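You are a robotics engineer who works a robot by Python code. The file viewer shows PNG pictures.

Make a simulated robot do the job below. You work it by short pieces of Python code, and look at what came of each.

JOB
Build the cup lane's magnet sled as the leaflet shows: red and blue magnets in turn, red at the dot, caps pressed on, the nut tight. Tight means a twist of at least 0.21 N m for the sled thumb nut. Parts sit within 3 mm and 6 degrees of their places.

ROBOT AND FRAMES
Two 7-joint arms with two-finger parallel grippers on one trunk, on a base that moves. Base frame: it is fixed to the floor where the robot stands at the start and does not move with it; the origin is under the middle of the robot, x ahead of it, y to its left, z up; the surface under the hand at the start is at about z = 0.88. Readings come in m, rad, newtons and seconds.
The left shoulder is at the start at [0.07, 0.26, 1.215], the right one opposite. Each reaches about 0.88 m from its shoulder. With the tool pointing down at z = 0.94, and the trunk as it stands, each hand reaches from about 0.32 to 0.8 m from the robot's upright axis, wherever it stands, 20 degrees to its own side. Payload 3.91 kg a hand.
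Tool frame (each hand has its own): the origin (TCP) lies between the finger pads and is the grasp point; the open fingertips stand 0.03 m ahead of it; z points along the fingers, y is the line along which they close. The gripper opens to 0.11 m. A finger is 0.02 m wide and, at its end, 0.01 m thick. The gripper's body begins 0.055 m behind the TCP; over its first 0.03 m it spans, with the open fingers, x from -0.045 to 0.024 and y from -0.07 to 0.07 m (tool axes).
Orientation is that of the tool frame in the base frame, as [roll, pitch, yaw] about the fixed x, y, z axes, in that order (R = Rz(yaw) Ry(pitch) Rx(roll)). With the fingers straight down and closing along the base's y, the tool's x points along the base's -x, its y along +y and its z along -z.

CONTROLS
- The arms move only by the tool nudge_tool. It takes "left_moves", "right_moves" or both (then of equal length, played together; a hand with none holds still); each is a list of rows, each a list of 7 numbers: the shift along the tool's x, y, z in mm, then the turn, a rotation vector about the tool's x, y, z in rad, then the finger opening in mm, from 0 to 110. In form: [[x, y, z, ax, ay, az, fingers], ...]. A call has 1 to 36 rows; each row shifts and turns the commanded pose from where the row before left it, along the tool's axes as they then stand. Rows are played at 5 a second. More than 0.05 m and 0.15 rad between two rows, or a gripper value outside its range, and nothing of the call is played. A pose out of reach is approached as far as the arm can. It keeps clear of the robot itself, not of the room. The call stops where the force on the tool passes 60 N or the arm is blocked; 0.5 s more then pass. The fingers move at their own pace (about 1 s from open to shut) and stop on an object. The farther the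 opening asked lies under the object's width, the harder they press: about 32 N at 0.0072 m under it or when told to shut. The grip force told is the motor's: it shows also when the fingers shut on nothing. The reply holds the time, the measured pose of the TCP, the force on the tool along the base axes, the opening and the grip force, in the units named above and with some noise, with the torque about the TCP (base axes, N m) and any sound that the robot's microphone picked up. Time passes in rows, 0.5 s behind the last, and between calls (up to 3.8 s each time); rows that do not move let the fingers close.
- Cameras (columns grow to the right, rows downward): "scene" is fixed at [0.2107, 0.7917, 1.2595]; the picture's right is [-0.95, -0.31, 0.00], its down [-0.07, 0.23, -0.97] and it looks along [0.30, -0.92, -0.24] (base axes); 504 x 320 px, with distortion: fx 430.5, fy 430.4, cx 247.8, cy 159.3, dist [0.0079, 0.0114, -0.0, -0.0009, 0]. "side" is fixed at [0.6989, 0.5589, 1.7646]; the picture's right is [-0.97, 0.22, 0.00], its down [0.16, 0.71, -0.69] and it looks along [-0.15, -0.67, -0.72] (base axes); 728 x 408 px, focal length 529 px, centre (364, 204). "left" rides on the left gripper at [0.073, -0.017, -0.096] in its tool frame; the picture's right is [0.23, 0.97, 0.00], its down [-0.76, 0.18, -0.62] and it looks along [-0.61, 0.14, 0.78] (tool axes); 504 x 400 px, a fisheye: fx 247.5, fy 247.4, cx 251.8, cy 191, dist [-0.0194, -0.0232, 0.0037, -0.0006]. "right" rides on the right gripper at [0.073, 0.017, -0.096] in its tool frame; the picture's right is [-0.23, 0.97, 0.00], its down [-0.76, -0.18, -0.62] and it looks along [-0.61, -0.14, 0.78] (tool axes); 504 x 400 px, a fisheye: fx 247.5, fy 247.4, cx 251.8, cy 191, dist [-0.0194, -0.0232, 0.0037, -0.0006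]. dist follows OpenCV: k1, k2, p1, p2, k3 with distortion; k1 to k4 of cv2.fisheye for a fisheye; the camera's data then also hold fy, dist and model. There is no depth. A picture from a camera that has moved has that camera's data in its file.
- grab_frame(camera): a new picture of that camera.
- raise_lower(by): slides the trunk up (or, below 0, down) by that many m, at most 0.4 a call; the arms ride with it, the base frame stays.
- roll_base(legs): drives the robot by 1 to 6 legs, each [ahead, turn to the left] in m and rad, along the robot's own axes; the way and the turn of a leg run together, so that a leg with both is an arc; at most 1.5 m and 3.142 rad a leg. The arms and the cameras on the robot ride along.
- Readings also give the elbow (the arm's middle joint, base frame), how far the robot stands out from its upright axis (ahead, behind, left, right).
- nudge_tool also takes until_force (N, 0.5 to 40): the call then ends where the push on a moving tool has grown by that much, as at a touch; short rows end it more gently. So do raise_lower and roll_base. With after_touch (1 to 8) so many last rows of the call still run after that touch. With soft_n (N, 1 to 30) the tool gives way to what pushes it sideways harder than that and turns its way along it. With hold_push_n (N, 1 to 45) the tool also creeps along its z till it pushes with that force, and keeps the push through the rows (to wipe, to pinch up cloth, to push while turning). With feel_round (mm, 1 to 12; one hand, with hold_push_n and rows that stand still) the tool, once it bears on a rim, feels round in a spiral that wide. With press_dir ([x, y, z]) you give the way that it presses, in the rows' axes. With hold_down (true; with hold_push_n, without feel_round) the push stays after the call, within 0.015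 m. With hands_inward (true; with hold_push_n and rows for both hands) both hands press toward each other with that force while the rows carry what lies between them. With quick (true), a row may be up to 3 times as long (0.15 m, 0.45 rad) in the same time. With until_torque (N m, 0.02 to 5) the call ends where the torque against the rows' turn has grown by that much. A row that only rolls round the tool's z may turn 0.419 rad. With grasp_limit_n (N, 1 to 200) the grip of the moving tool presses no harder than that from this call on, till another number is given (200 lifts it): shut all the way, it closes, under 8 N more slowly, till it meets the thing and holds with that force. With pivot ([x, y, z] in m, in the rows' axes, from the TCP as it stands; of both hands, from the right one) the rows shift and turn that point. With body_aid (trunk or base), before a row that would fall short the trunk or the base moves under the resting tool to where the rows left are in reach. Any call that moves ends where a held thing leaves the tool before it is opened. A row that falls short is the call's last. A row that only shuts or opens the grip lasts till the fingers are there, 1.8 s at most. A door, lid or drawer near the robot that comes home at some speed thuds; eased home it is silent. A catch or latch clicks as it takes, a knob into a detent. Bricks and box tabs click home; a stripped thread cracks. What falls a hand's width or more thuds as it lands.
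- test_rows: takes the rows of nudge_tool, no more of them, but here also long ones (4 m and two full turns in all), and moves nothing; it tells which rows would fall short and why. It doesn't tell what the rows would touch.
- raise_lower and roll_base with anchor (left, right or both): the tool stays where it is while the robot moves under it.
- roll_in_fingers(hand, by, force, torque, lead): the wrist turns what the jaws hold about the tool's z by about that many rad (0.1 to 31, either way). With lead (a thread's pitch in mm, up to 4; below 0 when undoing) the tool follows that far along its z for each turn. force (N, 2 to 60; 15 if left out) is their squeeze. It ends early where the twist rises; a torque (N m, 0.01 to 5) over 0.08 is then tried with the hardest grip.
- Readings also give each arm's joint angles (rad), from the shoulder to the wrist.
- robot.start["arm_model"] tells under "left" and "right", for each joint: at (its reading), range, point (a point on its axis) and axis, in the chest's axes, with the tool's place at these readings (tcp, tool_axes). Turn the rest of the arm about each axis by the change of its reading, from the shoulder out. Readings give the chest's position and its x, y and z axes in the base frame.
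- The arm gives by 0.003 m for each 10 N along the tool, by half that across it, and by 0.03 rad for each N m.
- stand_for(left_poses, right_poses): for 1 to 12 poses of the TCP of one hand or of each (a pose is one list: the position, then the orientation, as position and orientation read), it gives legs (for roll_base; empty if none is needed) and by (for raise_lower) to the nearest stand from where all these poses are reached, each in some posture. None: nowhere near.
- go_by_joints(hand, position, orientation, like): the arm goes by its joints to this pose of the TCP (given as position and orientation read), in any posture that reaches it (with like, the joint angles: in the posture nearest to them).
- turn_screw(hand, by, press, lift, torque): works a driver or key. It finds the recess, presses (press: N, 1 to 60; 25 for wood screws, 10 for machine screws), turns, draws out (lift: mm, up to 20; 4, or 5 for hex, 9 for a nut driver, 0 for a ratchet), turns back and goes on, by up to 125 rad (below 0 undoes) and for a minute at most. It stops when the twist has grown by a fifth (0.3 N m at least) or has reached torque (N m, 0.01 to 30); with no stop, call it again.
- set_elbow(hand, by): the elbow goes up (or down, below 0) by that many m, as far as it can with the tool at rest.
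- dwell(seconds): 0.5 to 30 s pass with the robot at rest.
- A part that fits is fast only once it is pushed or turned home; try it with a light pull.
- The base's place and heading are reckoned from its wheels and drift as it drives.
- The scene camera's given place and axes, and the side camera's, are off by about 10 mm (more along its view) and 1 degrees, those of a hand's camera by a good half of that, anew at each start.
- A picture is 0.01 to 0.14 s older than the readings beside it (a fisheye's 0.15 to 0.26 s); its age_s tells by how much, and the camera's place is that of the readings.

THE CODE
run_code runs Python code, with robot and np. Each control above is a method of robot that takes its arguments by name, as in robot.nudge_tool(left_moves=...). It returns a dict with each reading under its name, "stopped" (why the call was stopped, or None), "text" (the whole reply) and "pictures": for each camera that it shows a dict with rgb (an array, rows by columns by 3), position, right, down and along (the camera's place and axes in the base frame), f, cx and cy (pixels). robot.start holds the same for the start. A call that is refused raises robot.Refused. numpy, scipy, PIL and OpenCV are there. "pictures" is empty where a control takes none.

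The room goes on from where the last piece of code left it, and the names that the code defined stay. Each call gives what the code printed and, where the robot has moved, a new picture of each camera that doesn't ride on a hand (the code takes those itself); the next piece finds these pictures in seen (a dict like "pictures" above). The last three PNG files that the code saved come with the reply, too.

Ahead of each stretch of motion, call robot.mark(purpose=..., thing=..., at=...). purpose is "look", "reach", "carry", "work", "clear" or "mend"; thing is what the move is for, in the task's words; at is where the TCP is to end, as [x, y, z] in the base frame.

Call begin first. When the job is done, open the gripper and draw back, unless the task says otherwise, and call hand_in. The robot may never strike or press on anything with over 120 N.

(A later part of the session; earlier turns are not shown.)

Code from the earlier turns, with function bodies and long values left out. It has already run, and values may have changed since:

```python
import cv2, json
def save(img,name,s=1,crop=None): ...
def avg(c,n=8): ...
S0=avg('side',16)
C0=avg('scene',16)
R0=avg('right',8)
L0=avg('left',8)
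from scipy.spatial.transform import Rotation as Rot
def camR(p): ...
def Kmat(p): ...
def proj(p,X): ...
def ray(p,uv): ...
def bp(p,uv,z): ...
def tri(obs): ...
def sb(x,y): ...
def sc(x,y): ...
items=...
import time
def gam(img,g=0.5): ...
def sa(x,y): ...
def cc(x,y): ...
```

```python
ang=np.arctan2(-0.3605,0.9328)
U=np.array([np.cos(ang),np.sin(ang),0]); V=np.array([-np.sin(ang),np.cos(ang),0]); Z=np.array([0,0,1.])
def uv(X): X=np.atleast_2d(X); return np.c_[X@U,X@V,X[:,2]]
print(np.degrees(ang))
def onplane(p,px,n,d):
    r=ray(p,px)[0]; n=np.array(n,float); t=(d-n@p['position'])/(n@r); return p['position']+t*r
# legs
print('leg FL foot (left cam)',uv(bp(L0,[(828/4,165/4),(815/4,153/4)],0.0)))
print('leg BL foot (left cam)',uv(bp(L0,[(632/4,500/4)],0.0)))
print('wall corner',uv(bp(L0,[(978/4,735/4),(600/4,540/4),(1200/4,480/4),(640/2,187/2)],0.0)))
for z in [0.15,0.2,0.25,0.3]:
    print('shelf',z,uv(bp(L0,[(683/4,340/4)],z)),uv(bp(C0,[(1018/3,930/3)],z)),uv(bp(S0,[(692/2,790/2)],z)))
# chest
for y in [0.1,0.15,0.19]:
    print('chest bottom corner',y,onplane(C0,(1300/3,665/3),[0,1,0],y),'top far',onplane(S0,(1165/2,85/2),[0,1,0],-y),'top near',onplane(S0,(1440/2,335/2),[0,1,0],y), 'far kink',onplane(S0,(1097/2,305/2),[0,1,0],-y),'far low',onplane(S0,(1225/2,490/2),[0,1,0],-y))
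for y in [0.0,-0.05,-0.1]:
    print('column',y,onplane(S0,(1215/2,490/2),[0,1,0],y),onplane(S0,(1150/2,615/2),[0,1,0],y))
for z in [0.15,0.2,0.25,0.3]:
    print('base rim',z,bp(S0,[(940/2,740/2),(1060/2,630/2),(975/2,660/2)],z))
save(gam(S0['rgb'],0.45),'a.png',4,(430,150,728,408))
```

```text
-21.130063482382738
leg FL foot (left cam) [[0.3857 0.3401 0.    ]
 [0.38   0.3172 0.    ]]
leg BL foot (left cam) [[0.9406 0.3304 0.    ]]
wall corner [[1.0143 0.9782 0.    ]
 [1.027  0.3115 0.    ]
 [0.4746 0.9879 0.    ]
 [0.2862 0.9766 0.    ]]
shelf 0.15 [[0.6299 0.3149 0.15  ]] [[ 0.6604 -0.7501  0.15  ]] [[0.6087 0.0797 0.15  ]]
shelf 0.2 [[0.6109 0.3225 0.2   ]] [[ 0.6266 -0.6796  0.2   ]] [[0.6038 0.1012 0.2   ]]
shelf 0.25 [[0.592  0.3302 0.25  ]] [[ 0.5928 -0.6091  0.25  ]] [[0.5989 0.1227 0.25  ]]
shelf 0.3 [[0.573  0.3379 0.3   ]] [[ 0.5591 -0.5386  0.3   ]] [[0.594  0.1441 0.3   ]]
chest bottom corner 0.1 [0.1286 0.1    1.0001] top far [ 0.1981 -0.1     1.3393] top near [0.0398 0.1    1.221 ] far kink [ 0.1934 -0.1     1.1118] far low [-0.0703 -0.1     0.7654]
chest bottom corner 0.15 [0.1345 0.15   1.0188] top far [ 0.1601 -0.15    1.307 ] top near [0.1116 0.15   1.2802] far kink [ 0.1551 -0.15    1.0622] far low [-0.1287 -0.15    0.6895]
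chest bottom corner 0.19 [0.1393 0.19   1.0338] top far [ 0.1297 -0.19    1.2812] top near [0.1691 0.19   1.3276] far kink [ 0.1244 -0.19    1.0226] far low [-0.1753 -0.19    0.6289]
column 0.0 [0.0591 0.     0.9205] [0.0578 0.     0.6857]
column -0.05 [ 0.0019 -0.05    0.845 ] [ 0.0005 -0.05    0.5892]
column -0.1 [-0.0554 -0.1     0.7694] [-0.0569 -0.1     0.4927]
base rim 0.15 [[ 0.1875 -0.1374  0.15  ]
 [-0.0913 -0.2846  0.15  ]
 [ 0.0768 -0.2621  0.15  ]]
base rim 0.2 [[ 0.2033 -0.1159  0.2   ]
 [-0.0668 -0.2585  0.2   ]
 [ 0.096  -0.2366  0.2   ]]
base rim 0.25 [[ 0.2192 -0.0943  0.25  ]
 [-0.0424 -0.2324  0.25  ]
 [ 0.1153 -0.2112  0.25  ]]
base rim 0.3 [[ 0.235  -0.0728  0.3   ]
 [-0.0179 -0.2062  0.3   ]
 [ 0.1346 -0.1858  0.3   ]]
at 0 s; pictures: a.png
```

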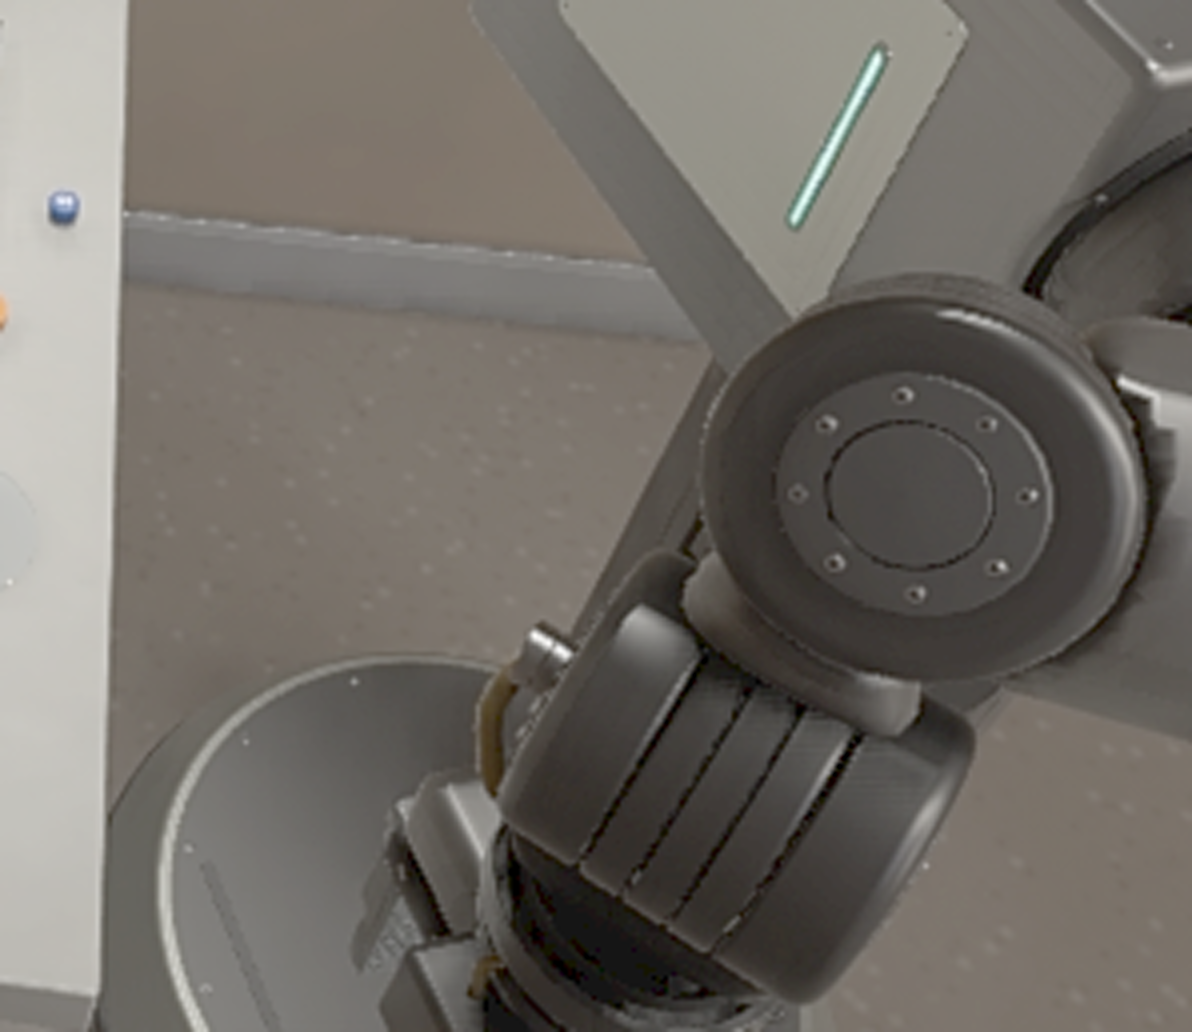

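```python
def rr(x,y): return ((x+0.5)/6-0.5+225,(y+0.5)/6-0.5)
def ss(x,y): return ((x+0.5)/10-0.5+360,(y+0.5)/10-0.5+135)
def c12(x,y): return ((x+0.5)/12-0.5+255,(y+0.5)/12-0.5+165)
rings_R=[(523,343),(613,254),(739,290),(771,411),(685,496),(561,466)]
rings_S=[(445,320),(550,374),(540,459),(421,493),(317,438),(330,352)]
for a,b in zip(rings_R,rings_S):
    print(tri([(R0,rr(*a)),(S0,ss(*b))]),bp(R0,rr(*a),0.89)[0])
X=bp(R0,[rr(*a) for a in rings_R],0.89); c=X.mean(0); print(c,np.linalg.norm(X-c,axis=1),np.degrees(np.arctan2(*(X-c)[:,[1,0]].T)))
pb=bp(R0,[rr(*a) for a in [(402,163),(932,322),(852,580),(343,457)]],0.888); print(pb,uv(pb-c))
print('dot',uv(bp(R0,rr(432,323),0.888)-c))
print('ring outer',np.linalg.norm(np.subtract(*bp(R0,[rr(468,343),rr(579,343)],0.89))),'inner',np.linalg.norm(np.subtract(*bp(R0,[rr(482,343),rr(566,343)],0.89))))
print('plate',uv(bp(R0,[rr(*a) for a in [(325,105),(997,300),(905,625),(256,487)]],0.888)-c))
r=robot.test_rows(left_moves=[[-100,-200,150,0,0,0,50]]); print(r)
r=robot.test_rows(left_moves=[[-500,-200,150,0,0,0,50]]); print(r['text'])
```

```text
[ 0.3878 -0.3451  0.8962] [ 0.3838 -0.3418  0.89  ]
[ 0.3686 -0.3206  0.8972] [ 0.3644 -0.3168  0.89  ]
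[ 0.3797 -0.2917  0.8983] [ 0.3758 -0.2867  0.89  ]
[ 0.4104 -0.287   0.8977] [ 0.4072 -0.2822  0.89  ]
[ 0.4296 -0.3111  0.8968] [ 0.427  -0.3072  0.89  ]
[ 0.4185 -0.3405  0.8957] [ 0.4154 -0.3374  0.89  ]
[ 0.3956 -0.312   0.89  ] [0.032  0.0316 0.0321 0.032  0.0317 0.0322] [-111.5919 -171.3875  128.082    68.7024    8.7043  -52.0376]
[[ 0.3365 -0.3609  0.888 ]
 [ 0.3864 -0.2335  0.888 ]
 [ 0.4549 -0.2623  0.888 ]
 [ 0.4053 -0.3883  0.888 ]] [[-0.0375 -0.0669 -0.002 ]
 [-0.0369  0.0699 -0.002 ]
 [ 0.0374  0.0677 -0.002 ]
 [ 0.0365 -0.0677 -0.002 ]]
dot [[-0.0001 -0.0534 -0.002 ]]
ring outer 0.026377378522527972 inner 0.01996011816270323
plate [[-0.0482 -0.086  -0.002 ]
 [-0.0498  0.0869 -0.002 ]
 [ 0.0451  0.0873 -0.002 ]
 [ 0.0474 -0.0864 -0.002 ]]
{'stopped': None, 'text': 'left hand would fall short: row 1 (row 1: joint 1, 2, 5 at its end (1 is at the shoulder); short by 0.067 m and 0.0 rad; another posture of the arm reaches the last pose; with body_aid the robot looks for a place from which the rows are in reach)', 'left hand would fall short': 'row 1 (row 1: joint 1, 2, 5 at its end (1 is at the shoulder); short by 0.067 m and 0.0 rad; another posture of the arm reaches the last pose; with body_aid the robot looks for a place from which the rows are in reach)', 'pictures': {}}
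left hand would fall short: row 1 (row 1: joint 2, 5 at its end (1 is at the shoulder); short by 0.412 m and 0.0 rad; no clear posture reaches the last pose from here; it does with the base 0.3 m ahead and 0.0 to the left; with body_aid the robot looks for a place from which the rows are in reach)
at 0 s; pictures: scene, side
```

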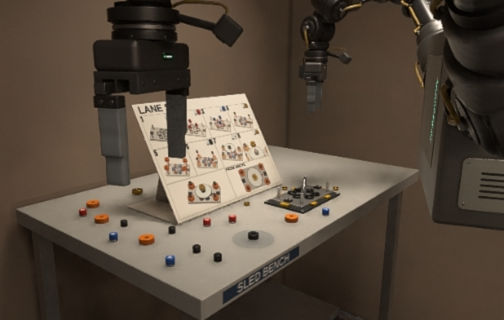

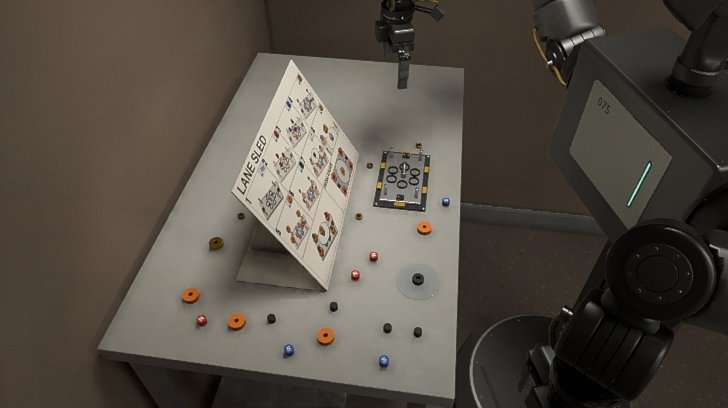

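```python
AM=robot.start['arm_model']
def rotm(a,t):
    K=np.array([[0,-a[2],a[1]],[a[2],0,-a[0]],[-a[1],a[0],0]]); return np.eye(3)+np.sin(t)*K+(1-np.cos(t))*K@K
class Arm:
    def __init__(s,h):
        m=AM[h]; s.at=np.array(m['at']); s.rng=np.array(m['range']); s.pt=np.array(m['point']); s.ax=np.array(m['axis']); s.ax/=np.linalg.norm(s.ax,axis=1)[:,None]
        s.tcp=np.array(m['tcp']); u,_,vt=np.linalg.svd(np.array(m['tool_axes']).T); s.R0=u@vt
    def fk(s,q,full=False):
        R=np.eye(3); t=np.zeros(3); pts=[];axs=[]
        for i in range(7):
            p=R@s.pt[i]+t; a=R@s.ax[i]; pts.append(p); axs.append(a)
            Ri=rotm(a,q[i]-s.at[i]); R=Ri@R; t=Ri@(t-p)+p
        P=R@s.tcp+t; Rt=R@s.R0
        return (P,Rt,np.array(pts),np.array(axs)) if full else (P,Rt)
    def ik(s,P,Rt,q0,it=60,margin=0.02):
        q=np.array(q0,float); lo=s.rng[:,0]+margin; hi=s.rng[:,1]-margin
        for k in range(it):
            p,R,pts,axs=s.fk(q,True)
            e=np.r_[P-p,0.3*Rot.from_matrix(Rt@R.T).as_rotvec()]
            if np.linalg.norm(e)<1e-4: break
            J=np.r_[np.cross(axs,p-pts).T,0.3*axs.T]
            free=np.ones(7,bool)
            for _ in range(4):
                Jf=J*free; dq=Jf.T@np.linalg.solve(Jf@Jf.T+1e-4*np.eye(6),e)
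                bad=((q>=hi-1e-9)&(dq>0))|((q<=lo+1e-9)&(dq<0))
                if not bad.any(): break
                free&=~bad
            n=np.abs(dq).max()
            if n>0.3: dq*=0.3/n
            q=np.clip(q+dq,lo,hi)
        return q,np.linalg.norm(e)
ARM={h:Arm(h) for h in ['left','right']}
def Rdown(yaw):
    # yaw: direction (base frame) of the tool's x (camera side)
    x=np.array([np.cos(yaw),np.sin(yaw),0]); z=np.array([0,0,-1.]); return np.c_[x,np.cross(z,x),z]
A=ARM['left']; print(A.fk(A.at))
rng=np.random.default_rng(0)
def sols(A,P,Rt,n=40):
    out=[]
    for i in range(n):
        q,e=A.ik(P,Rt,rng.uniform(A.rng[:,0],A.rng[:,1]))
        if e<1e-3: out.append(q)
    return out
for P_ in [(0.32,-0.15,-0.3),(0.54,0.2,-0.2),(0.66,0.03,-0.3)]:
    print(P_)
    for q in sorted(sols(A,np.array(P_),Rdown(np.pi),40),key=lambda q:q[2]):
        p,R,pts,axs=A.fk(q,True); print(q.round(2),'elbow',pts[3].round(2),'j5',pts[4].round(2))
print(robot.stand_for(left_poses=[[0.796,-0.28,0.912,np.pi,0,np.pi],[0.906,-0.087,0.912,np.pi,0,np.pi],[0.395,-0.31,0.93,np.pi,0,np.pi]])['text'])
print(robot.stand_for(right_poses=[[0.796,-0.28,0.912,np.pi,0,np.pi],[0.906,-0.087,0.912,np.pi,0,np.pi],[0.395,-0.31,0.93,np.pi,0,np.pi]])['text'])
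```

```text
(array([ 0.4412,  0.3965, -0.0449]), array([[-1.    , -0.0007,  0.0005],
       [-0.0007,  1.    ,  0.0001],
       [-0.0005,  0.0001, -1.    ]]))
(0.32, -0.15, -0.3)
(0.54, 0.2, -0.2)
[ 2.07  0.37 -2.2   1.76 -1.06  0.38  2.91] elbow [0.4  0.37 0.16] j5 [0.51 0.19 0.06]
[ 1.91  0.44 -1.92  1.72 -1.33  0.28  2.83] elbow [0.41 0.39 0.11] j5 [0.52 0.19 0.06]
[ 1.86  0.45 -1.82  1.7  -1.41  0.24  2.81] elbow [0.41 0.4  0.09] j5 [0.52 0.19 0.07]
[ 1.84  0.45 -1.79  1.7  -1.44  0.23  2.8 ] elbow [0.41 0.4  0.09] j5 [0.52 0.19 0.07]
[ 1.84  0.45 -1.79  1.7  -1.45  0.23  2.8 ] elbow [0.41 0.4  0.09] j5 [0.52 0.19 0.07]
[ 1.84  0.45 -1.79  1.7  -1.45  0.23  2.8 ] elbow [0.41 0.4  0.09] j5 [0.52 0.19 0.07]
[ 1.84  0.45 -1.79  1.7  -1.45  0.23  2.8 ] elbow [0.41 0.4  0.09] j5 [0.52 0.19 0.07]
[ 1.84  0.45 -1.79  1.7  -1.45  0.23  2.8 ] elbow [0.41 0.4  0.09] j5 [0.52 0.19 0.07]
(0.66, 0.03, -0.3)
[ 1.58 -0.36 -2.41  0.35 -1.21  0.78  2.43] elbow [ 0.42  0.11 -0.02] j5 [ 0.62 -0.01 -0.05]
[ 1.58 -0.36 -2.4   0.36 -1.21  0.78  2.43] elbow [ 0.42  0.11 -0.02] j5 [ 0.62 -0.01 -0.05]
[ 1.59 -0.36 -2.4   0.37 -1.21  0.77  2.44] elbow [ 0.42  0.11 -0.02] j5 [ 0.62 -0.01 -0.05]
[ 1.09 -0.36 -0.46  0.61  1.03 -1.86 -0.49] elbow [ 0.39  0.11 -0.14] j5 [ 0.59 -0.   -0.13]
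[ 1.11 -0.38 -0.43  0.55  1.09 -1.83 -0.55] elbow [ 0.39  0.11 -0.13] j5 [ 0.6  -0.01 -0.13]
[ 1.11 -0.38 -0.43  0.55  1.09 -1.83 -0.55] elbow [ 0.39  0.11 -0.13] j5 [ 0.6  -0.01 -0.13]
[ 0.96 -0.3  -0.31  0.92  0.28 -1.91  0.16] elbow [ 0.38  0.14 -0.18] j5 [ 0.59  0.04 -0.14]
[ 0.96 -0.3  -0.31  0.92  0.26 -1.91  0.17] elbow [ 0.38  0.14 -0.18] j5 [ 0.59  0.04 -0.14]
[ 0.95 -0.3  -0.3   0.92  0.23 -1.91  0.2 ] elbow [ 0.38  0.14 -0.18] j5 [ 0.59  0.04 -0.14]
[ 0.95 -0.3  -0.27  0.93  0.16 -1.91  0.25] elbow [ 0.38  0.14 -0.18] j5 [ 0.59  0.05 -0.14]
[ 0.95 -0.3  -0.26  0.93  0.11 -1.91  0.29] elbow [ 0.38  0.14 -0.18] j5 [ 0.59  0.05 -0.14]
[ 0.95 -0.31 -0.21  0.93 -0.   -1.91  0.38] elbow [ 0.38  0.14 -0.19] j5 [ 0.59  0.06 -0.14]
[ 0.97 -0.32 -0.04  0.89 -0.45 -1.91  0.72] elbow [ 0.38  0.14 -0.18] j5 [ 0.6   0.08 -0.14]
[ 0.97 -0.32 -0.03  0.88 -0.47 -1.91  0.73] elbow [ 0.38  0.14 -0.18] j5 [ 0.61  0.08 -0.14]
[ 1.58 -0.38  2.42  0.35  1.22  0.78 -1.68] elbow [ 0.43  0.14 -0.02] j5 [ 0.65  0.08 -0.06]
[ 1.58 -0.38  2.42  0.35  1.22  0.78 -1.68] elbow [ 0.43  0.14 -0.02] j5 [ 0.65  0.08 -0.06]
[ 1.58 -0.38  2.42  0.35  1.22  0.78 -1.68] elbow [ 0.43  0.14 -0.02] j5 [ 0.65  0.08 -0.06]
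[ 1.57 -0.37  2.42  0.32  1.22  0.8  -1.67] elbow [ 0.43  0.14 -0.02] j5 [ 0.65  0.09 -0.06]
legs: [[0.15, 0.0], [0.0, -1.047]]
by: 0.0
legs: [[0.0, 0.785], [0.2121, 0.0], [0.0, -0.262]]
by: 0.0
at 0 s; pictures: scene, side
```

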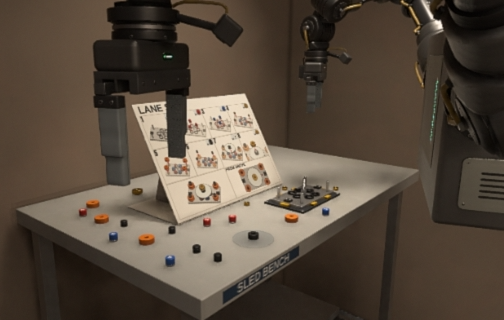

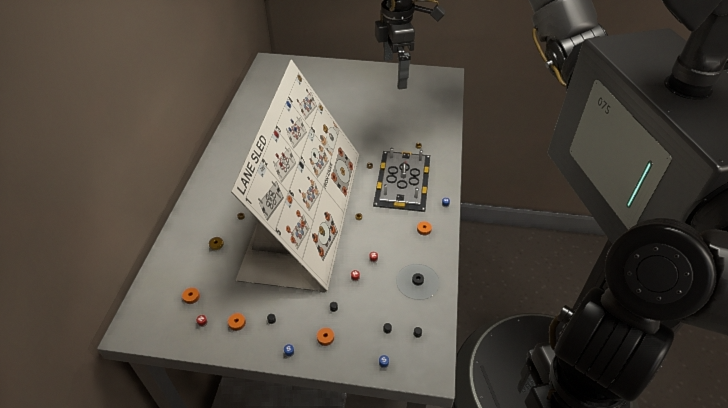

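```python
def setup(A):
    p,R,pts,axs=A.fk(np.zeros(7),True); A.p0=pts; A.a0=axs; A.t0=p; A.Rz=R
    A.S=pts[1].copy(); A.L=np.linalg.norm(p-pts[5])
for h in ARM: setup(ARM[h]); print(h,ARM[h].p0.round(3),ARM[h].a0.round(2),ARM[h].t0,ARM[h].Rz.round(2))
def solve_acbs(a,b,c):
    r=np.hypot(a,b)
    if r<1e-9 or abs(c)>r: return []
    t=np.arctan2(b,a); d=np.arccos(c/r); return [t+d,t-d]
def wrap(x): return (x+np.pi)%(2*np.pi)-np.pi
def allik(A,P,Rt,q5s=np.linspace(-1.44,1.44,49),m=0.02,useq7=False):
    out=[]; zt=Rt[:,2]; W=P-A.L*zt-A.S; d=np.linalg.norm(W); w=W/d
    a=A.a0; p=A.p0-A.S
    for q5 in q5s:
        R5=rotm(a[4],q5); w5=R5@(p[5]-p[4])+p[4]-p[3]
        par=a[3]*(a[3]@w5); per=w5-par
        c=(d*d-p[3]@p[3]-w5@w5)/2-p[3]@par
        for q4 in solve_acbs(p[3]@per,p[3]@np.cross(a[3],per),c):
            q4=wrap(q4)
            if not A.rng[3,0]+m<q4<A.rng[3,1]-m: continue
            R4=rotm(a[3],q4); wl=(R4@w5+p[3])/d; a6=R4@R5@a[5]
            cr=np.cross(wl,w); R0_=rotm(cr/np.linalg.norm(cr),np.arctan2(np.linalg.norm(cr),wl@w))
            b=R0_@a6; bpar=w*(w@b); bper=b-bpar
            for ph in solve_acbs(zt@bper,zt@np.cross(w,bper),-zt@bpar):
                Rs=rotm(w,ph)@R0_
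                v=Rs@a[2]
                for q2 in solve_acbs(a[0]@a[2],a[0]@np.cross(a[1],a[2]),a[0]@v):
                    q2=wrap(q2)
                    if not A.rng[1,0]+m<q2<A.rng[1,1]-m: continue
                    R2=rotm(a[1],q2); v2=R2@a[2]
                    q1=np.arctan2(a[0]@np.cross(v2,v),v2@v-(a[0]@v)**2)
                    if not A.rng[0,0]+m<q1<A.rng[0,1]-m: continue
                    R3=(rotm(a[0],q1)@R2).T@Rs
                    q3=np.arctan2(a[2]@np.cross(a[1],R3@a[1]),a[1]@R3@a[1])
                    if not A.rng[2,0]+m<q3<A.rng[2,1]-m: continue
                    Rw=Rs@R4@R5; zl=Rw.T@zt; z0=A.Rz[:,2]
                    q6=np.arctan2(a[5]@np.cross(z0,zl),z0@zl)
                    if not A.rng[5,0]+m<q6<A.rng[5,1]-m: continue
                    R7=(Rw@rotm(a[5],q6)).T@Rt@A.Rz.T
                    q7=np.arctan2(a[6]@np.cross(a[5],R7@a[5]),a[5]@R7@a[5])
                    if useq7 and abs(q7)>A.rng[6,1]-m: continue
                    out.append([q1,q2,q3,q4,q5,q6,q7])
    return np.array(out).reshape(-1,7)
A=ARM['left']
Q=allik(A,np.array([0.4412,0.3965,-0.045]),Rdown(np.pi)); print(Q.round(2)); print(A.fk(Q[0]))
def fam(q): return ('F' if q[1]>np.pi/2 else 'N') if q[5]>-0.9 else 'D'
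for z in [-0.15,-0.30,-0.42,-0.5]:
    print('z',z,' y from 0.7 to -0.2')
    for x in np.arange(0.8,0.04,-0.05):
        row=''
        for y in np.arange(0.7,-0.21,-0.05):
            Q=allik(A,np.array([x,y,z]),Rdown(np.pi),q5s=np.linspace(-1.44,0.9,27))
            f={fam(q) for q in Q}
            row+=''.join(k if k in f else '.' for k in 'FND')+' '
        print('%.2f'%x,row)
```

```text
left [[ 0.07   0.188  0.   ]
 [ 0.07   0.26   0.   ]
 [ 0.07   0.26  -0.113]
 [ 0.101  0.26  -0.378]
 [ 0.07   0.26  -0.61 ]
 [ 0.07   0.26  -0.688]
 [ 0.07   0.26  -0.743]] [[ 0. -1.  0.]
 [ 1.  0.  0.]
 [-0. -0.  1.]
 [-0. -1. -0.]
 [ 1.  0.  0.]
 [ 0. -1. -0.]
 [-0. -0.  1.]] [ 0.07    0.2602 -0.8779] [[-1. -0.  0.]
 [-0.  1.  0.]
 [-0.  0. -1.]]
right [[ 0.07  -0.188  0.   ]
 [ 0.07  -0.26   0.   ]
 [ 0.07  -0.26  -0.113]
 [ 0.101 -0.26  -0.378]
 [ 0.07  -0.26  -0.61 ]
 [ 0.07  -0.26  -0.688]
 [ 0.07  -0.26  -0.743]] [[ 0. -1.  0.]
 [-1.  0. -0.]
 [ 0. -0. -1.]
 [ 0. -1.  0.]
 [-1. -0. -0.]
 [ 0. -1.  0.]
 [ 0. -0. -1.]] [ 0.0699 -0.2602 -0.878 ] [[-1. -0.  0.]
 [-0.  1. -0.]
 [-0. -0. -1.]]
[[-0.57  2.3   0.84  1.95 -1.44  0.6   2.49]
 [ 2.57  0.84 -2.3   1.95 -1.44  0.6   2.49]
 [-0.53  2.33  0.77  1.96 -1.38  0.61  2.49]
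 [ 2.61  0.82 -2.37  1.96 -1.38  0.61  2.49]
 [-0.49  2.35  0.7   1.97 -1.32  0.63  2.5 ]
 [ 2.65  0.79 -2.44  1.97 -1.32  0.63  2.5 ]
 [-0.46  2.38  0.63  1.97 -1.26  0.64  2.51]
 [ 2.68  0.76 -2.51  1.97 -1.26  0.64  2.51]
 [-0.43  2.41  0.57  1.98 -1.2   0.66  2.52]
 [-0.41  2.43  0.51  1.98 -1.14  0.67  2.54]
 [-0.38  2.46  0.45  1.99 -1.08  0.68  2.55]
 [-0.36  2.49  0.4   1.99 -1.02  0.69  2.56]
 [-0.35  2.53  0.35  1.99 -0.96  0.7   2.57]
 [ 2.71 -0.08  2.53  2.02  0.42  0.76  2.89]
 [ 2.69 -0.1   2.48  2.02  0.48  0.75  2.9 ]
 [ 2.67 -0.12  2.44  2.01  0.54  0.75  2.92]
 [ 2.65 -0.15  2.4   2.01  0.6   0.74  2.93]
 [ 2.63 -0.17  2.35  2.01  0.66  0.74  2.94]
 [ 2.6  -0.19  2.31  2.01  0.72  0.73  2.96]
 [ 2.58 -0.21  2.26  2.    0.78  0.72  2.97]
 [ 2.55 -0.23  2.21  2.    0.84  0.72  2.98]
 [ 2.52 -0.25  2.16  2.    0.9   0.71  3.  ]
 [ 2.49 -0.26  2.11  1.99  0.96  0.7   3.01]
 [ 2.46 -0.28  2.06  1.99  1.02  0.69  3.02]
 [ 2.43 -0.29  2.01  1.99  1.08  0.68  3.03]
 [ 2.39 -0.31  1.96  1.98  1.14  0.67  3.04]
 [ 2.36 -0.32  1.91  1.98  1.2   0.66  3.06]
 [ 2.32 -0.33  1.85  1.97  1.26  0.64  3.07]
 [ 2.29 -0.33  1.79  1.97  1.32  0.63  3.08]
 [ 2.25 -0.34  1.74  1.96  1.38  0.61  3.08]
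 [ 2.21 -0.34  1.68  1.95  1.44  0.6   3.09]]
(array([ 0.4412,  0.3965, -0.045 ]), array([[-1., -0.,  0.],
       [-0.,  1., -0.],
       [-0., -0., -1.]]))
z -0.15  y from 0.7 to -0.2
0.80 ... ... ... ... ... ... ... ... ... ... ... ... ... ... ... ... ... ... ... 
0.75 ... ... ... ... ... ... ... ..D ..D ..D ..D ..D ... ... ... ... ... ... ... 
0.70 ... ... ... ... ..D ... ..D ... ... ... ..D ..D ... ..D ..D ... ... ... ... 
0.65 ... ... ..D ... .N. .N. .N. .N. .N. .N. .N. .N. .N. .N. .N. ... ... ... ... 
0.60 ..D ... .N. FN. FN. FN. FN. .N. .N. .N. .N. .N. .N. .N. .N. .N. ... ... ... 
0.55 FND FN. FN. FN. FN. FN. FN. FN. FN. .N. .N. .N. .N. .N. .N. .N. ... ... ... 
0.50 FN. FN. FN. FN. FN. FN. FN. FN. FN. .N. .N. .N. .N. .N. .N. .N. .N. ... ... 
0.45 FN. FN. FN. FN. FN. FN. FN. FN. FN. FN. .N. .N. .N. .N. .N. .N. .N. ... ... 
0.40 FN. FN. FN. FN. FN. FN. FN. FN. FN. FN. .N. .N. .N. .N. .N. .N. .N. ... ... 
0.35 FN. FN. FN. FN. FN. FN. FN. FN. ... ... .N. .N. .N. .N. .N. .N. .N. ... ... 
0.30 FN. FN. FN. FN. FN. FN. ... ... ... ... ... ... ... .N. .N. .N. .N. ... ... 
0.25 FN. FN. FN. FN. FN. ... ... ... ... ... ... ... ... ... .N. .N. .N. ... ... 
0.20 FN. FN. FN. FN. ... ... ... ... ... ... ... ... ... ... .N. .N. ... ... ... 
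0.15 FN. FN. FN. FN. ... ... ... ... ... ... ... ... ... ... ... ... ... ... ... 
0.10 FN. FN. FN. FN. ... ... ... ... ... ... ... ... ... ... ... ... ... ... ... 
0.05 FN. FN. FN. .N. ... ... ... ... ... ... ... ... ... ... ... ... ... ... ... 
z -0.3  y from 0.7 to -0.2
0.80 ... ... ... ... ... ... ... ... ... ... ... ... ... ... ... ... ... ... ... 
0.75 ... ... ... ... ... ... ... ... ..D ..D ... ... ... ... ... ... ... ... ... 
0.70 ... ... ... ... ..D ..D ..D .ND .ND .ND .ND .ND ..D ..D ..D ... ... ... ... 
0.65 ... ... ..D ..D .ND .N. .N. .N. .N. .N. .N. .N. .N. .ND .ND ... ... ... ... 
0.60 ... ..D .ND .N. .N. .N. .N. .N. .N. .N. .N. .N. .N. .N. .N. .N. ... ... ... 
0.55 ..D .ND FN. FN. FN. FN. .N. .N. .N. .N. .N. .N. .N. .N. .N. .N. ... ... ... 
0.50 .ND FN. FN. FN. FN. FN. FN. FN. .N. .N. .N. .N. .N. .N. .N. .N. .N. ... ... 
0.45 FN. FN. FN. FN. FN. FN. FN. FN. .N. .N. .N. .N. .N. .N. .N. .N. .N. ... ... 
0.40 FN. FN. FN. FN. FN. FN. FN. FN. FN. .N. .N. .N. .N. .N. .N. .N. .N. ... ... 
0.35 FN. FN. FN. FN. FN. FN. FN. FN. FN. .N. .N. .N. .N. .N. .N. .N. .N. ... ... 
0.30 FN. FN. FN. FN. FN. FN. FN. ... ... ... ... ... .N. .N. .N. .N. .N. ... ... 
0.25 FN. FN. FN. FN. FN. ... ... ... ... ... ... ... ... .N. .N. .N. ... ... ... 
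0.20 FN. FN. FN. FN. FN. ... ... ... ... ... ... ... ... ... .N. ... ... ... ... 
0.15 FN. FN. FN. FN. ... ... ... ... ... ... ... ... ... ... ... ... ... ... ... 
0.10 FN. FN. FN. FN. ... ... ... ... ... ... ... ... ... ... ... ... ... ... ... 
0.05 FN. FN. FN. FN. ... ... ... ... ... ... ... ... ... ... ... ... ... ... ... 
z -0.42  y from 0.7 to -0.2
0.80 ... ... ... ... ... ... ... ... ... ... ... ... ... ... ... ... ... ... ... 
0.75 ... ... ... ... ... ... ... ... ... ... ... ... ... ... ... ... ... ... ... 
0.70 ... ... ... ... ... ... ..D ..D ..D ..D ..D ..D ..D ... ... ... ... ... ... 
0.65 ... ... ... ..D ..D .ND .ND .ND .ND .ND .ND .ND .ND .ND ..D ... ... ... ... 
0.60 ... ... ..D .ND .ND .ND .ND .ND .ND .ND .ND .ND .ND .ND .ND ..D ... ... ... 
0.55 ..D .ND .ND .ND .ND .ND .ND .N. .N. .N. .N. .ND .ND .ND .ND .ND ... ... ... 
0.50 .ND .ND .ND .ND .ND .N. .N. .N. .N. .N. .N. .N. .N. .N. .ND .ND .N. ... ... 
0.45 .ND .ND .ND .N. .N. .N. .N. .N. .N. .N. .N. .N. .N. .N. .N. .ND .ND ... ... 
0.40 .ND .ND .N. .N. .N. .N. .N. .N. .N. .N. .N. .N. .N. .N. .N. .N. .ND ... ... 
0.35 .ND FN. FN. FN. .N. .N. .N. .N. .N. .N. .N. .N. .N. .N. .N. .N. .N. ..D ... 
0.30 FND FN. FN. FN. FN. .N. .N. .N. .N. .N. .N. .N. .N. .N. .N. .N. .N. ... ... 
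0.25 FN. FN. FN. FN. FN. .N. .N. .N. .N. .N. .N. .N. .N. .N. .N. .N. ... ... ... 
0.20 FN. FN. FN. FN. FN. FN. .N. ... ... ... ... ... .N. .N. .N. ... ... ... ... 
0.15 FN. FN. FN. FN. FN. FN. ... ... ... ... ... ... ... ... ... ... ... ... ... 
0.10 FN. FN. FN. FN. FN. FN. ... ... ... ... ... ... ... ... ... ... ... ... ... 
0.05 FN. FN. FN. FN. FN. FN. ... ... ... ... ... ... ... ... ... ... ... ... ... 
z -0.5  y from 0.7 to -0.2
0.80 ... ... ... ... ... ... ... ... ... ... ... ... ... ... ... ... ... ... ... 
0.75 ... ... ... ... ... ... ... ... ... ... ... ... ... ... ... ... ... ... ... 
0.70 ... ... ... ... ... ... ... ... ... ... ... ... ... ... ... ... ... ... ... 
0.65 ... ... ... ... ... ..D .ND .ND .ND .ND .ND .ND ..D ..D ... ... ... ... ... 
0.60 ... ... ... ..D .ND .ND .ND .ND .ND .ND .ND .ND .ND .ND ..D ... ... ... ... 
0.55 ... ... .ND .ND .ND .ND .ND .ND .ND .ND .ND .ND .ND .ND .ND ..D ... ... ... 
0.50 ..D .ND .ND .ND .ND .ND .ND .ND .ND .ND .ND .ND .ND .ND .ND .ND ..D ... ... 
0.45 .ND .ND .ND .ND .ND .ND .ND .ND .ND .ND .ND .ND .ND .ND .ND .ND .ND ... ... 
0.40 .ND .ND .ND .ND .ND .ND .ND .ND .ND .ND .ND .ND .ND .ND .ND .ND .ND ... ... 
0.35 .ND .ND .ND .ND .ND .ND .ND .ND .ND .ND .ND .ND .ND .ND .ND .ND .ND ..D ... 
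0.30 .ND .ND .ND .ND .ND .ND .ND .ND .ND .ND .ND .ND .ND .ND .ND .ND .ND ..D ... 
0.25 .ND .ND .ND .ND .ND .ND .ND .ND .ND .ND .ND .ND .ND .ND .ND .ND .ND ..D ... 
0.20 FND .ND FND .ND .ND .ND .ND .ND ..D ..D ..D .ND .ND .ND .ND .ND ..D ..D ..D 
0.15 FND FND FND FND FND FND FND ..D ..D ..D ..D ..D .ND .ND .ND ..D ..D ..D ..D 
0.10 FND FND FND FND FND FND ..D ..D ..D ..D ..D ..D ..D ..D ..D ..D ..D ..D ..D 
0.05 FND FND FND FND FND FND ..D ..D ..D ..D ..D ..D ..D ..D ..D ..D ..D ..D ..D
at 0 s; pictures: none, as the robot has not moved
```

```python
A=ARM['left']
def n1(Q): return Q[(Q[:,1]<np.pi/2)&(Q[:,2]<0)&(Q[:,5]>-0.9)] if len(Q) else Q
for z in [-0.2,-0.30,-0.40,-0.5]:
    print('z',z,' y:', ' '.join('%5.2f'%y for y in np.arange(0.7,-0.21,-0.05)))
    for x in np.arange(0.7,0.14,-0.05):
        row=''
        for y in np.arange(0.7,-0.21,-0.05):
            Q=n1(allik(A,np.array([x,y,z]),Rdown(np.pi),q5s=np.linspace(-1.44,0.3,30)))
            row+=('%2d-%2d '%(-10*Q[:,4].min(),-10*Q[:,4].max())) if len(Q) else '  .   '
        print('%.2f      '%x,row)
for P_ in [(0.35,0.0,-0.35),(0.5,0.35,-0.35),(0.6,0.3,-0.35)]:
    print(P_)
    for q in n1(allik(A,np.array(P_),Rdown(np.pi),q5s=np.linspace(-1.44,0.3,15))):
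        p,R,pts,axs=A.fk(q,True); print(q.round(2),'elbow',pts[3].round(2),'j5',pts[4].round(3))
```

```text
.     .     .   
0.55         .   14-13 14-12 14-12 14-11 14-10 14-10 14- 9 14- 8 14- 7 14- 7 14- 6 14- 6 14- 5 14- 4 14- 4   .     .     .   
0.50       14-13 14-13 14-12 14-12 14-12 14-11 14-10 14- 9 14- 8 14- 7 14- 6 14- 6 14- 4 14- 4 14- 3 14- 3 14- 7   .     .   
0.45       14-13 14-13 14-13 14-13 14-12 14-12 14-10 14- 9 14- 8 14- 7 14- 6 14- 5 14- 4 14- 3 14- 2 14- 3 14- 6   .     .   
0.40         .     .     .   14-14 14-13 14-12 14-11 14-10 14- 9 14- 7 14- 6 14- 4 14- 3 14- 2 14- 1 14- 3 14- 6   .     .   
0.35         .     .     .     .     .   14-13 14-12 12-10   .     .     .   14- 4 14- 2 14- 1 14- 1 14- 3 14- 6   .     .   
0.30         .     .     .     .     .     .     .     .     .     .     .     .     .   14- 0 14- 1 14- 4 14- 7   .     .   
0.25         .     .     .     .     .     .     .     .     .     .     .     .     .     .   14- 3 14- 5   .     .     .   
0.20         .     .     .     .     .     .     .     .     .     .     .     .     .     .    9- 4   .     .     .     .   
0.15         .     .     .     .     .     .     .     .     .     .     .     .     .     .     .     .     .     .     .   
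z -0.3  y:  0.70  0.65  0.60  0.55  0.50  0.45  0.40  0.35  0.30  0.25  0.20  0.15  0.10  0.05 -0.00 -0.05 -0.10 -0.15 -0.20
0.70         .     .     .     .     .     .     .   11-10 12- 9 12- 9 12- 9 10-10   .     .     .     .     .     .     .   
0.65         .     .     .     .   12-10 14- 9 14- 9 14- 8 14- 8 14- 7 14- 7 14- 7 14- 7 14- 7 10- 9   .     .     .     .   
0.60         .     .   12-10 14- 9 14- 9 14- 9 14- 8 14- 8 14- 7 14- 7 14- 7 14- 6 14- 6 14- 6 14- 6 13- 7   .     .     .   
0.55         .   14-10 14-10 14- 9 14- 9 14- 9 14- 9 14- 8 14- 7 14- 7 14- 7 14- 6 14- 6 14- 6 14- 5 14- 5   .     .     .   
0.50       14-10 14-10 14-10 14-10 14-10 14- 9 14- 9 14- 8 14- 7 14- 7 14- 6 14- 6 14- 5 14- 5 14- 4 14- 4 14- 9   .     .   
0.45       14-11 14-11 14-11 14-10 14-10 14-10 14- 9 14- 9 14- 8 14- 7 14- 6 14- 6 14- 5 14- 4 14- 4 14- 4 14- 8   .     .   
0.40       14-12 14-12 14-12 14-12 14-11 14-10 14-10 14- 9 14- 8 14- 7 14- 6 14- 6 14- 4 14- 4 14- 3 14- 5 14- 8   .     .   
0.35       14-13 14-13 14-13 14-13 14-12 14-11 14-10 14- 9 14- 8 14- 7 14- 6 14- 5 14- 4 14- 3 14- 4 14- 6 14- 9   .     .   
0.30         .     .     .     .   14-14 14-12   .     .     .     .     .     .   14- 3 14- 3 14- 5 14- 7 14-12   .     .   
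0.25         .     .     .     .     .     .     .     .     .     .     .     .     .   14- 6 14- 8 14-11   .     .     .   
0.20         .     .     .     .     .     .     .     .     .     .     .     .     .     .   14-14   .     .     .     .   
0.15         .     .     .     .     .     .     .     .     .     .     .     .     .     .     .     .     .     .     .   
z -0.4  y:  0.70  0.65  0.60  0.55  0.50  0.45  0.40  0.35  0.30  0.25  0.20  0.15  0.10  0.05 -0.00 -0.05 -0.10 -0.15 -0.20
0.70         .     .     .     .     .     .     .     .     .     .     .     .     .     .     .     .     .     .     .   
0.65         .     .     .     .    9- 8 12- 7 13- 7 14- 7 14- 7 14- 7 14- 7 13- 7 12- 7 10- 8   .     .     .     .     .   
0.60         .     .    9- 8 12- 7 14- 7 14- 7 14- 7 14- 7 14- 7 14- 7 14- 6 14- 6 14- 6 14- 6 13- 7   .     .     .     .   
0.55         .   10- 7 14- 7 14- 7 14- 7 14- 7 14- 7 14- 7 14- 7 14- 6 14- 6 14- 6 14- 6 14- 6 14- 6 14- 6   .     .     .   
0.50       10- 7 14- 7 14- 7 14- 7 14- 7 14- 7 14- 7 14- 7 14- 7 14- 6 14- 6 14- 6 14- 6 14- 6 14- 6 14- 6 14-10   .     .   
0.45       14- 7 14- 8 14- 8 14- 8 14- 8 14- 7 14- 7 14- 7 14- 7 14- 7 14- 6 14- 6 14- 6 14- 5 14- 5 14- 6 14- 9   .     .   
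0.40       14- 8 14- 9 14- 9 14- 9 14- 8 14- 8 14- 8 14- 7 14- 7 14- 7 14- 6 14- 6 14- 6 14- 5 14- 4 14- 6 14- 9   .     .   
0.35       14- 9 14- 9 14- 9 14- 9 14- 9 14- 9 14- 8 14- 8 14- 7 14- 7 14- 7 14- 6 14- 6 14- 5 14- 5 14- 7 14-10   .     .   
0.30       12-10 11-10 12-10 14-10 14- 9 14- 9 14- 9 14- 8 14- 8 14- 7 14- 7 14- 7 14- 6 14- 5 14- 7 14- 9 14-12   .     .   
0.25         .     .     .     .   12-10 14- 9 14- 9  9- 9   .     .     .   14- 7 14- 6 14- 7 14- 9 14-12   .     .     .   
0.20         .     .     .     .     .   13-10   .     .     .     .     .     .   12- 9 14-11 14-13   .     .     .     .   
0.15         .     .     .     .     .     .     .     .     .     .     .     .     .     .     .     .     .     .     .   
z -0.5  y:  0.70  0.65  0.60  0.55  0.50  0.45  0.40  0.35  0.30  0.25  0.20  0.15  0.10  0.05 -0.00 -0.05 -0.10 -0.15 -0.20
0.70         .     .     .     .     .     .     .     .     .     .     .     .     .     .     .     .     .     .     .   
0.65         .     .     .     .     .     .    7- 7  9- 6  9- 7  9- 7  9- 7  8- 8   .     .     .     .     .     .     .   
0.60         .     .     .     .    9- 6 12- 6 12- 6 13- 6 13- 6 13- 6 13- 6 13- 6 12- 7 11- 7   .     .     .     .     .   
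0.55         .     .    8- 5 12- 6 13- 6 14- 6 14- 6 14- 6 14- 6 14- 6 14- 6 14- 6 14- 6 13- 6 12- 7   .     .     .     .   
0.50         .    9- 5 12- 5 13- 6 14- 6 14- 6 14- 6 14- 6 14- 6 14- 6 14- 6 14- 6 14- 6 14- 6 14- 6 13- 7   .     .     .   
0.45        9- 4 12- 5 14- 5 14- 6 14- 6 14- 6 14- 6 14- 6 14- 6 14- 6 14- 6 14- 6 14- 6 14- 6 14- 6 14- 6 13-10   .     .   
0.40       12- 4 13- 5 14- 5 14- 6 14- 6 14- 6 14- 6 14- 6 14- 6 14- 6 14- 6 14- 6 14- 6 14- 6 14- 6 14- 7 14-10   .     .   
0.35       13- 4 13- 5 14- 6 14- 6 14- 6 14- 6 14- 6 14- 6 14- 6 14- 6 14- 6 14- 6 14- 6 14- 6 14- 6 14- 7 14-10   .     .   
0.30       12- 5 12- 5 13- 6 14- 6 14- 6 14- 6 14- 6 14- 6 14- 6 14- 7 14- 7 14- 7 14- 7 14- 7 14- 7 14- 9 14-12   .     .   
0.25       10- 4 10- 5 10- 5 12- 5 13- 5 14- 5 14- 5 14- 6 14- 6 14- 7 14- 7 14- 8 14- 7 14- 7 14- 9 14-10 14-13   .     .   
0.20        7- 4  6- 5  6- 5  8- 4 10- 4 13- 4 14- 4 14- 5   .     .     .   14- 9 14- 9 14- 9 14-10 14-12   .     .     .   
0.15         .     .     .     .    7- 3 10- 3 14- 3   .     .     .     .     .   14-11 14-12 14-13   .     .     .     .   
(0.35, 0.0, -0.35)
[ 1.46 -0.05 -1.77  1.99 -1.44 -0.18 -2.68] elbow [ 0.44  0.21 -0.05] j5 [ 0.362 -0.006 -0.084]
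[ 1.54 -0.07 -1.87  2.   -1.32 -0.15 -2.66] elbow [ 0.44  0.2  -0.02] j5 [ 0.36  -0.005 -0.083]
[ 1.62 -0.1  -1.96  2.01 -1.19 -0.12 -2.64] elbow [0.44 0.19 0.01] j5 [ 0.358 -0.004 -0.083]
[ 1.69 -0.13 -2.05  2.01 -1.07 -0.09 -2.62] elbow [0.44 0.18 0.03] j5 [ 0.356 -0.004 -0.083]
[ 1.77 -0.17 -2.14  2.02 -0.94 -0.07 -2.6 ] elbow [0.43 0.17 0.06] j5 [ 0.355 -0.003 -0.083]
[ 1.84 -0.22 -2.23  2.03 -0.82 -0.05 -2.57] elbow [0.43 0.15 0.08] j5 [ 0.353 -0.002 -0.083]
[ 1.9  -0.28 -2.31  2.04 -0.69 -0.03 -2.55] elbow [0.42 0.14 0.1 ] j5 [ 0.352 -0.001 -0.082]
[ 1.96 -0.33 -2.39  2.04 -0.57 -0.02 -2.52] elbow [0.4  0.12 0.11] j5 [ 0.351 -0.001 -0.082]
(0.5, 0.35, -0.35)
[ 1.4   0.83 -1.59  1.73 -1.44 -0.14  2.46] elbow [ 0.34  0.52 -0.05] j5 [ 0.508  0.357 -0.083]
[ 1.52  0.82 -1.8   1.75 -1.32 -0.08  2.49] elbow [ 0.35  0.52 -0.02] j5 [ 0.505  0.354 -0.083]
[ 1.63  0.8  -1.99  1.77 -1.19 -0.03  2.53] elbow [0.35 0.51 0.  ] j5 [ 0.502  0.351 -0.082]
[ 1.73  0.76 -2.17  1.78 -1.07  0.01  2.56] elbow [0.36 0.5  0.03] j5 [ 0.499  0.349 -0.082]
[ 1.81  0.71 -2.34  1.8  -0.94  0.05  2.6 ] elbow [0.37 0.49 0.05] j5 [ 0.497  0.348 -0.083]
[ 1.88  0.65 -2.49  1.81 -0.82  0.09  2.65] elbow [0.37 0.47 0.07] j5 [ 0.494  0.347 -0.083]
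(0.6, 0.3, -0.35)
[ 1.43  0.54 -1.59  1.22 -1.44 -0.09  2.25] elbow [ 0.41  0.43 -0.05] j5 [ 0.604  0.305 -0.083]
[ 1.52  0.53 -1.8   1.26 -1.32  0.03  2.31] elbow [ 0.41  0.43 -0.03] j5 [ 0.598  0.298 -0.082]
[ 1.6   0.51 -1.98  1.3  -1.19  0.13  2.38] elbow [ 0.41  0.42 -0.  ] j5 [ 0.593  0.293 -0.083]
[ 1.67  0.48 -2.15  1.34 -1.07  0.21  2.45] elbow [0.42 0.41 0.02] j5 [ 0.588  0.29  -0.084]
[ 1.74  0.45 -2.31  1.37 -0.94  0.27  2.52] elbow [0.42 0.4  0.04] j5 [ 0.583  0.288 -0.085]
[ 1.79  0.4  -2.44  1.39 -0.82  0.33  2.6 ] elbow [0.42 0.39 0.05] j5 [ 0.579  0.287 -0.087]
at 0 s; pictures: none, as the robot has not moved
```

```python
pos0={}
for k,(a,b) in items.items():
    pos0[k]=bp(S0,sb(*a),0.886)[0]+np.array([0.003,0.0,0])
for k,v in pos0.items(): print(k,uv(v)[0])
sled0=np.array([0.398,-0.314,0.89]); print(uv(sled0))
# leaflet as point cloud in table frame
lf=[np.array([0.614+0.148*t,v,0.878+0.262*t]) for t in np.linspace(0,1,16) for v in np.linspace(-0.226,0.197,30)]
LF_uv=np.array(lf); LF=LF_uv[:,:1]*U+LF_uv[:,1:2]*V+LF_uv[:,2:]*Z
def segd(Pn,a,b):
    ab=b-a; t=np.clip((Pn-a)@ab/(ab@ab),0,1); return np.linalg.norm(Pn-a-t[:,None]*ab,axis=1).min()
def rz(t): return rotm(Z,t)
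def clear_uv(q,bu,bv,hd,h):
    p,R,pts,axs=A.fk(q,True); T=lambda x: rz(hd)@x+np.array([bu,bv,1.2142+h])
    return min(segd(LF_uv,T(pts[5]),T(pts[4]))-0.048,segd(LF_uv,T(pts[4]),T(pts[3]))-0.052,segd(LF_uv,T(pts[3]),T(pts[1]))-0.065)
tg={k:np.r_[uv(v)[0,:2],0.912] for k,v in pos0.items()}
su=uv(sled0)[0]
for i,(a,b) in enumerate([(-1,-1),(-1,1),(1,1),(1,-1)]): tg['pin%d'%i]=np.array([su[0]+a*0.036,su[1]+b*0.066,0.93])
def loc(t,bu,bv,hd,h): return rz(-hd)@(t-np.array([bu,bv,1.2142+h]))
# table of q5 widths
gx=np.arange(0.1,0.76,0.02); gy=np.arange(-0.16,0.8,0.02); hs=[0.05,0.1,0.15,0.2]
TAB={}
t0=time.time()
for h in hs:
    T=np.zeros((len(gx),len(gy)))
    for i,x in enumerate(gx):
        for j,y in enumerate(gy):
            if np.hypot(x-0.07,y-0.26)>0.66: continue
            T[i,j]=len(n1(allik(A,np.array([x,y,0.912-1.2142-h]),Rdown(np.pi),q5s=np.arange(-1.4,-0.3,0.1),m=0.05)))
    TAB[h]=T
print(time.time()-t0)
def wid(p,h):
    i=int(round((p[0]-gx[0])/0.02)); j=int(round((p[1]-gy[0])/0.02))
    return TAB[h][i,j] if 0<=i<len(gx) and 0<=j<len(gy) else 0
res=[]
for bu in np.arange(0.08,0.271,0.02):
  for bv in np.arange(-0.25,0.2,0.02):
    if np.hypot(bu-0.385,bv-0.30)<0.325: continue
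    for hd in np.radians(np.arange(-70,21,5)):
      for h in hs:
        w=[wid(loc(t,bu,bv,hd,h),h) for t in tg.values()]
        if min(w)>=3: res.append((min(w),bu,bv,np.degrees(hd),h,loc(su,bu,bv,hd,h)[0],loc(su,bu,bv,hd,h)[1]))
print(len(res))
for r in sorted(res,reverse=True)[:40]:
    bu,bv,hd,h=r[1],r[2],np.radians(r[3]),r[4]
    cl=[[clear_uv(q,bu,bv,hd,h) for q in n1(allik(A,loc(tg[k],bu,bv,hd,h),Rdown(np.pi),q5s=np.arange(-1.4,-0.3,0.1)))] for k in ['sp4','nut']]
    print(np.round(r,3),[(round(min(c),3),round(max(c),3)) for c in cl])
```

```text
red1 [0.5333 0.0931 0.886 ]
red2 [0.5637 0.1462 0.886 ]
red3 [0.836  0.2922 0.886 ]
blue1 [ 0.3896 -0.0882  0.886 ]
blue2 [0.4833 0.3249 0.886 ]
blue3 [0.6572 0.3285 0.886 ]
sp1 [ 0.4667 -0.2802  0.886 ]
sp2 [ 0.5806 -0.1856  0.886 ]
sp3 [ 0.581  -0.0138  0.886 ]
sp4 [0.8436 0.023  0.886 ]
ro1 [ 0.4332 -0.0008  0.886 ]
ro2 [0.5965 0.2915 0.886 ]
ro3 [0.7694 0.2852 0.886 ]
ro4 [0.8774 0.2414 0.886 ]
cap1 [0.428 0.258 0.886]
cap2 [0.4848 0.2577 0.886 ]
cap3 [0.5937 0.2261 0.886 ]
cap4 [0.706  0.2694 0.886 ]
disc [0.4365 0.1383 0.886 ]
nut [0.8721 0.107  0.886 ]
[[ 0.4844 -0.1494  0.89  ]]
67.5820894241333
6
[  5.      0.1     0.01  -30.      0.15    0.413   0.054] [(np.float64(-0.006), np.float64(0.014)), (np.float64(0.008), np.float64(0.019))]
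[  4.      0.14   -0.05  -20.      0.15    0.358   0.024] [(np.float64(0.007), np.float64(0.017)), (np.float64(-0.0), np.float64(0.024))]
[  4.      0.12   -0.03  -25.      0.2     0.381   0.046] [(np.float64(0.002), np.float64(0.012)), (np.float64(0.013), np.float64(0.014))]
[  3.      0.12   -0.01  -25.      0.2     0.389   0.028] [(np.float64(-0.0), np.float64(0.006)), (np.float64(-0.006), np.float64(0.011))]
[  3.      0.12   -0.01  -25.      0.15    0.389   0.028] [(np.float64(0.003), np.float64(0.015)), (np.float64(0.018), np.float64(0.022))]
[  3.      0.12   -0.09  -25.      0.2     0.355   0.1  ] [(np.float64(0.007), np.float64(0.019)), (np.float64(0.003), np.float64(0.019))]
at 0 s; pictures: none, as the robot has not moved
```

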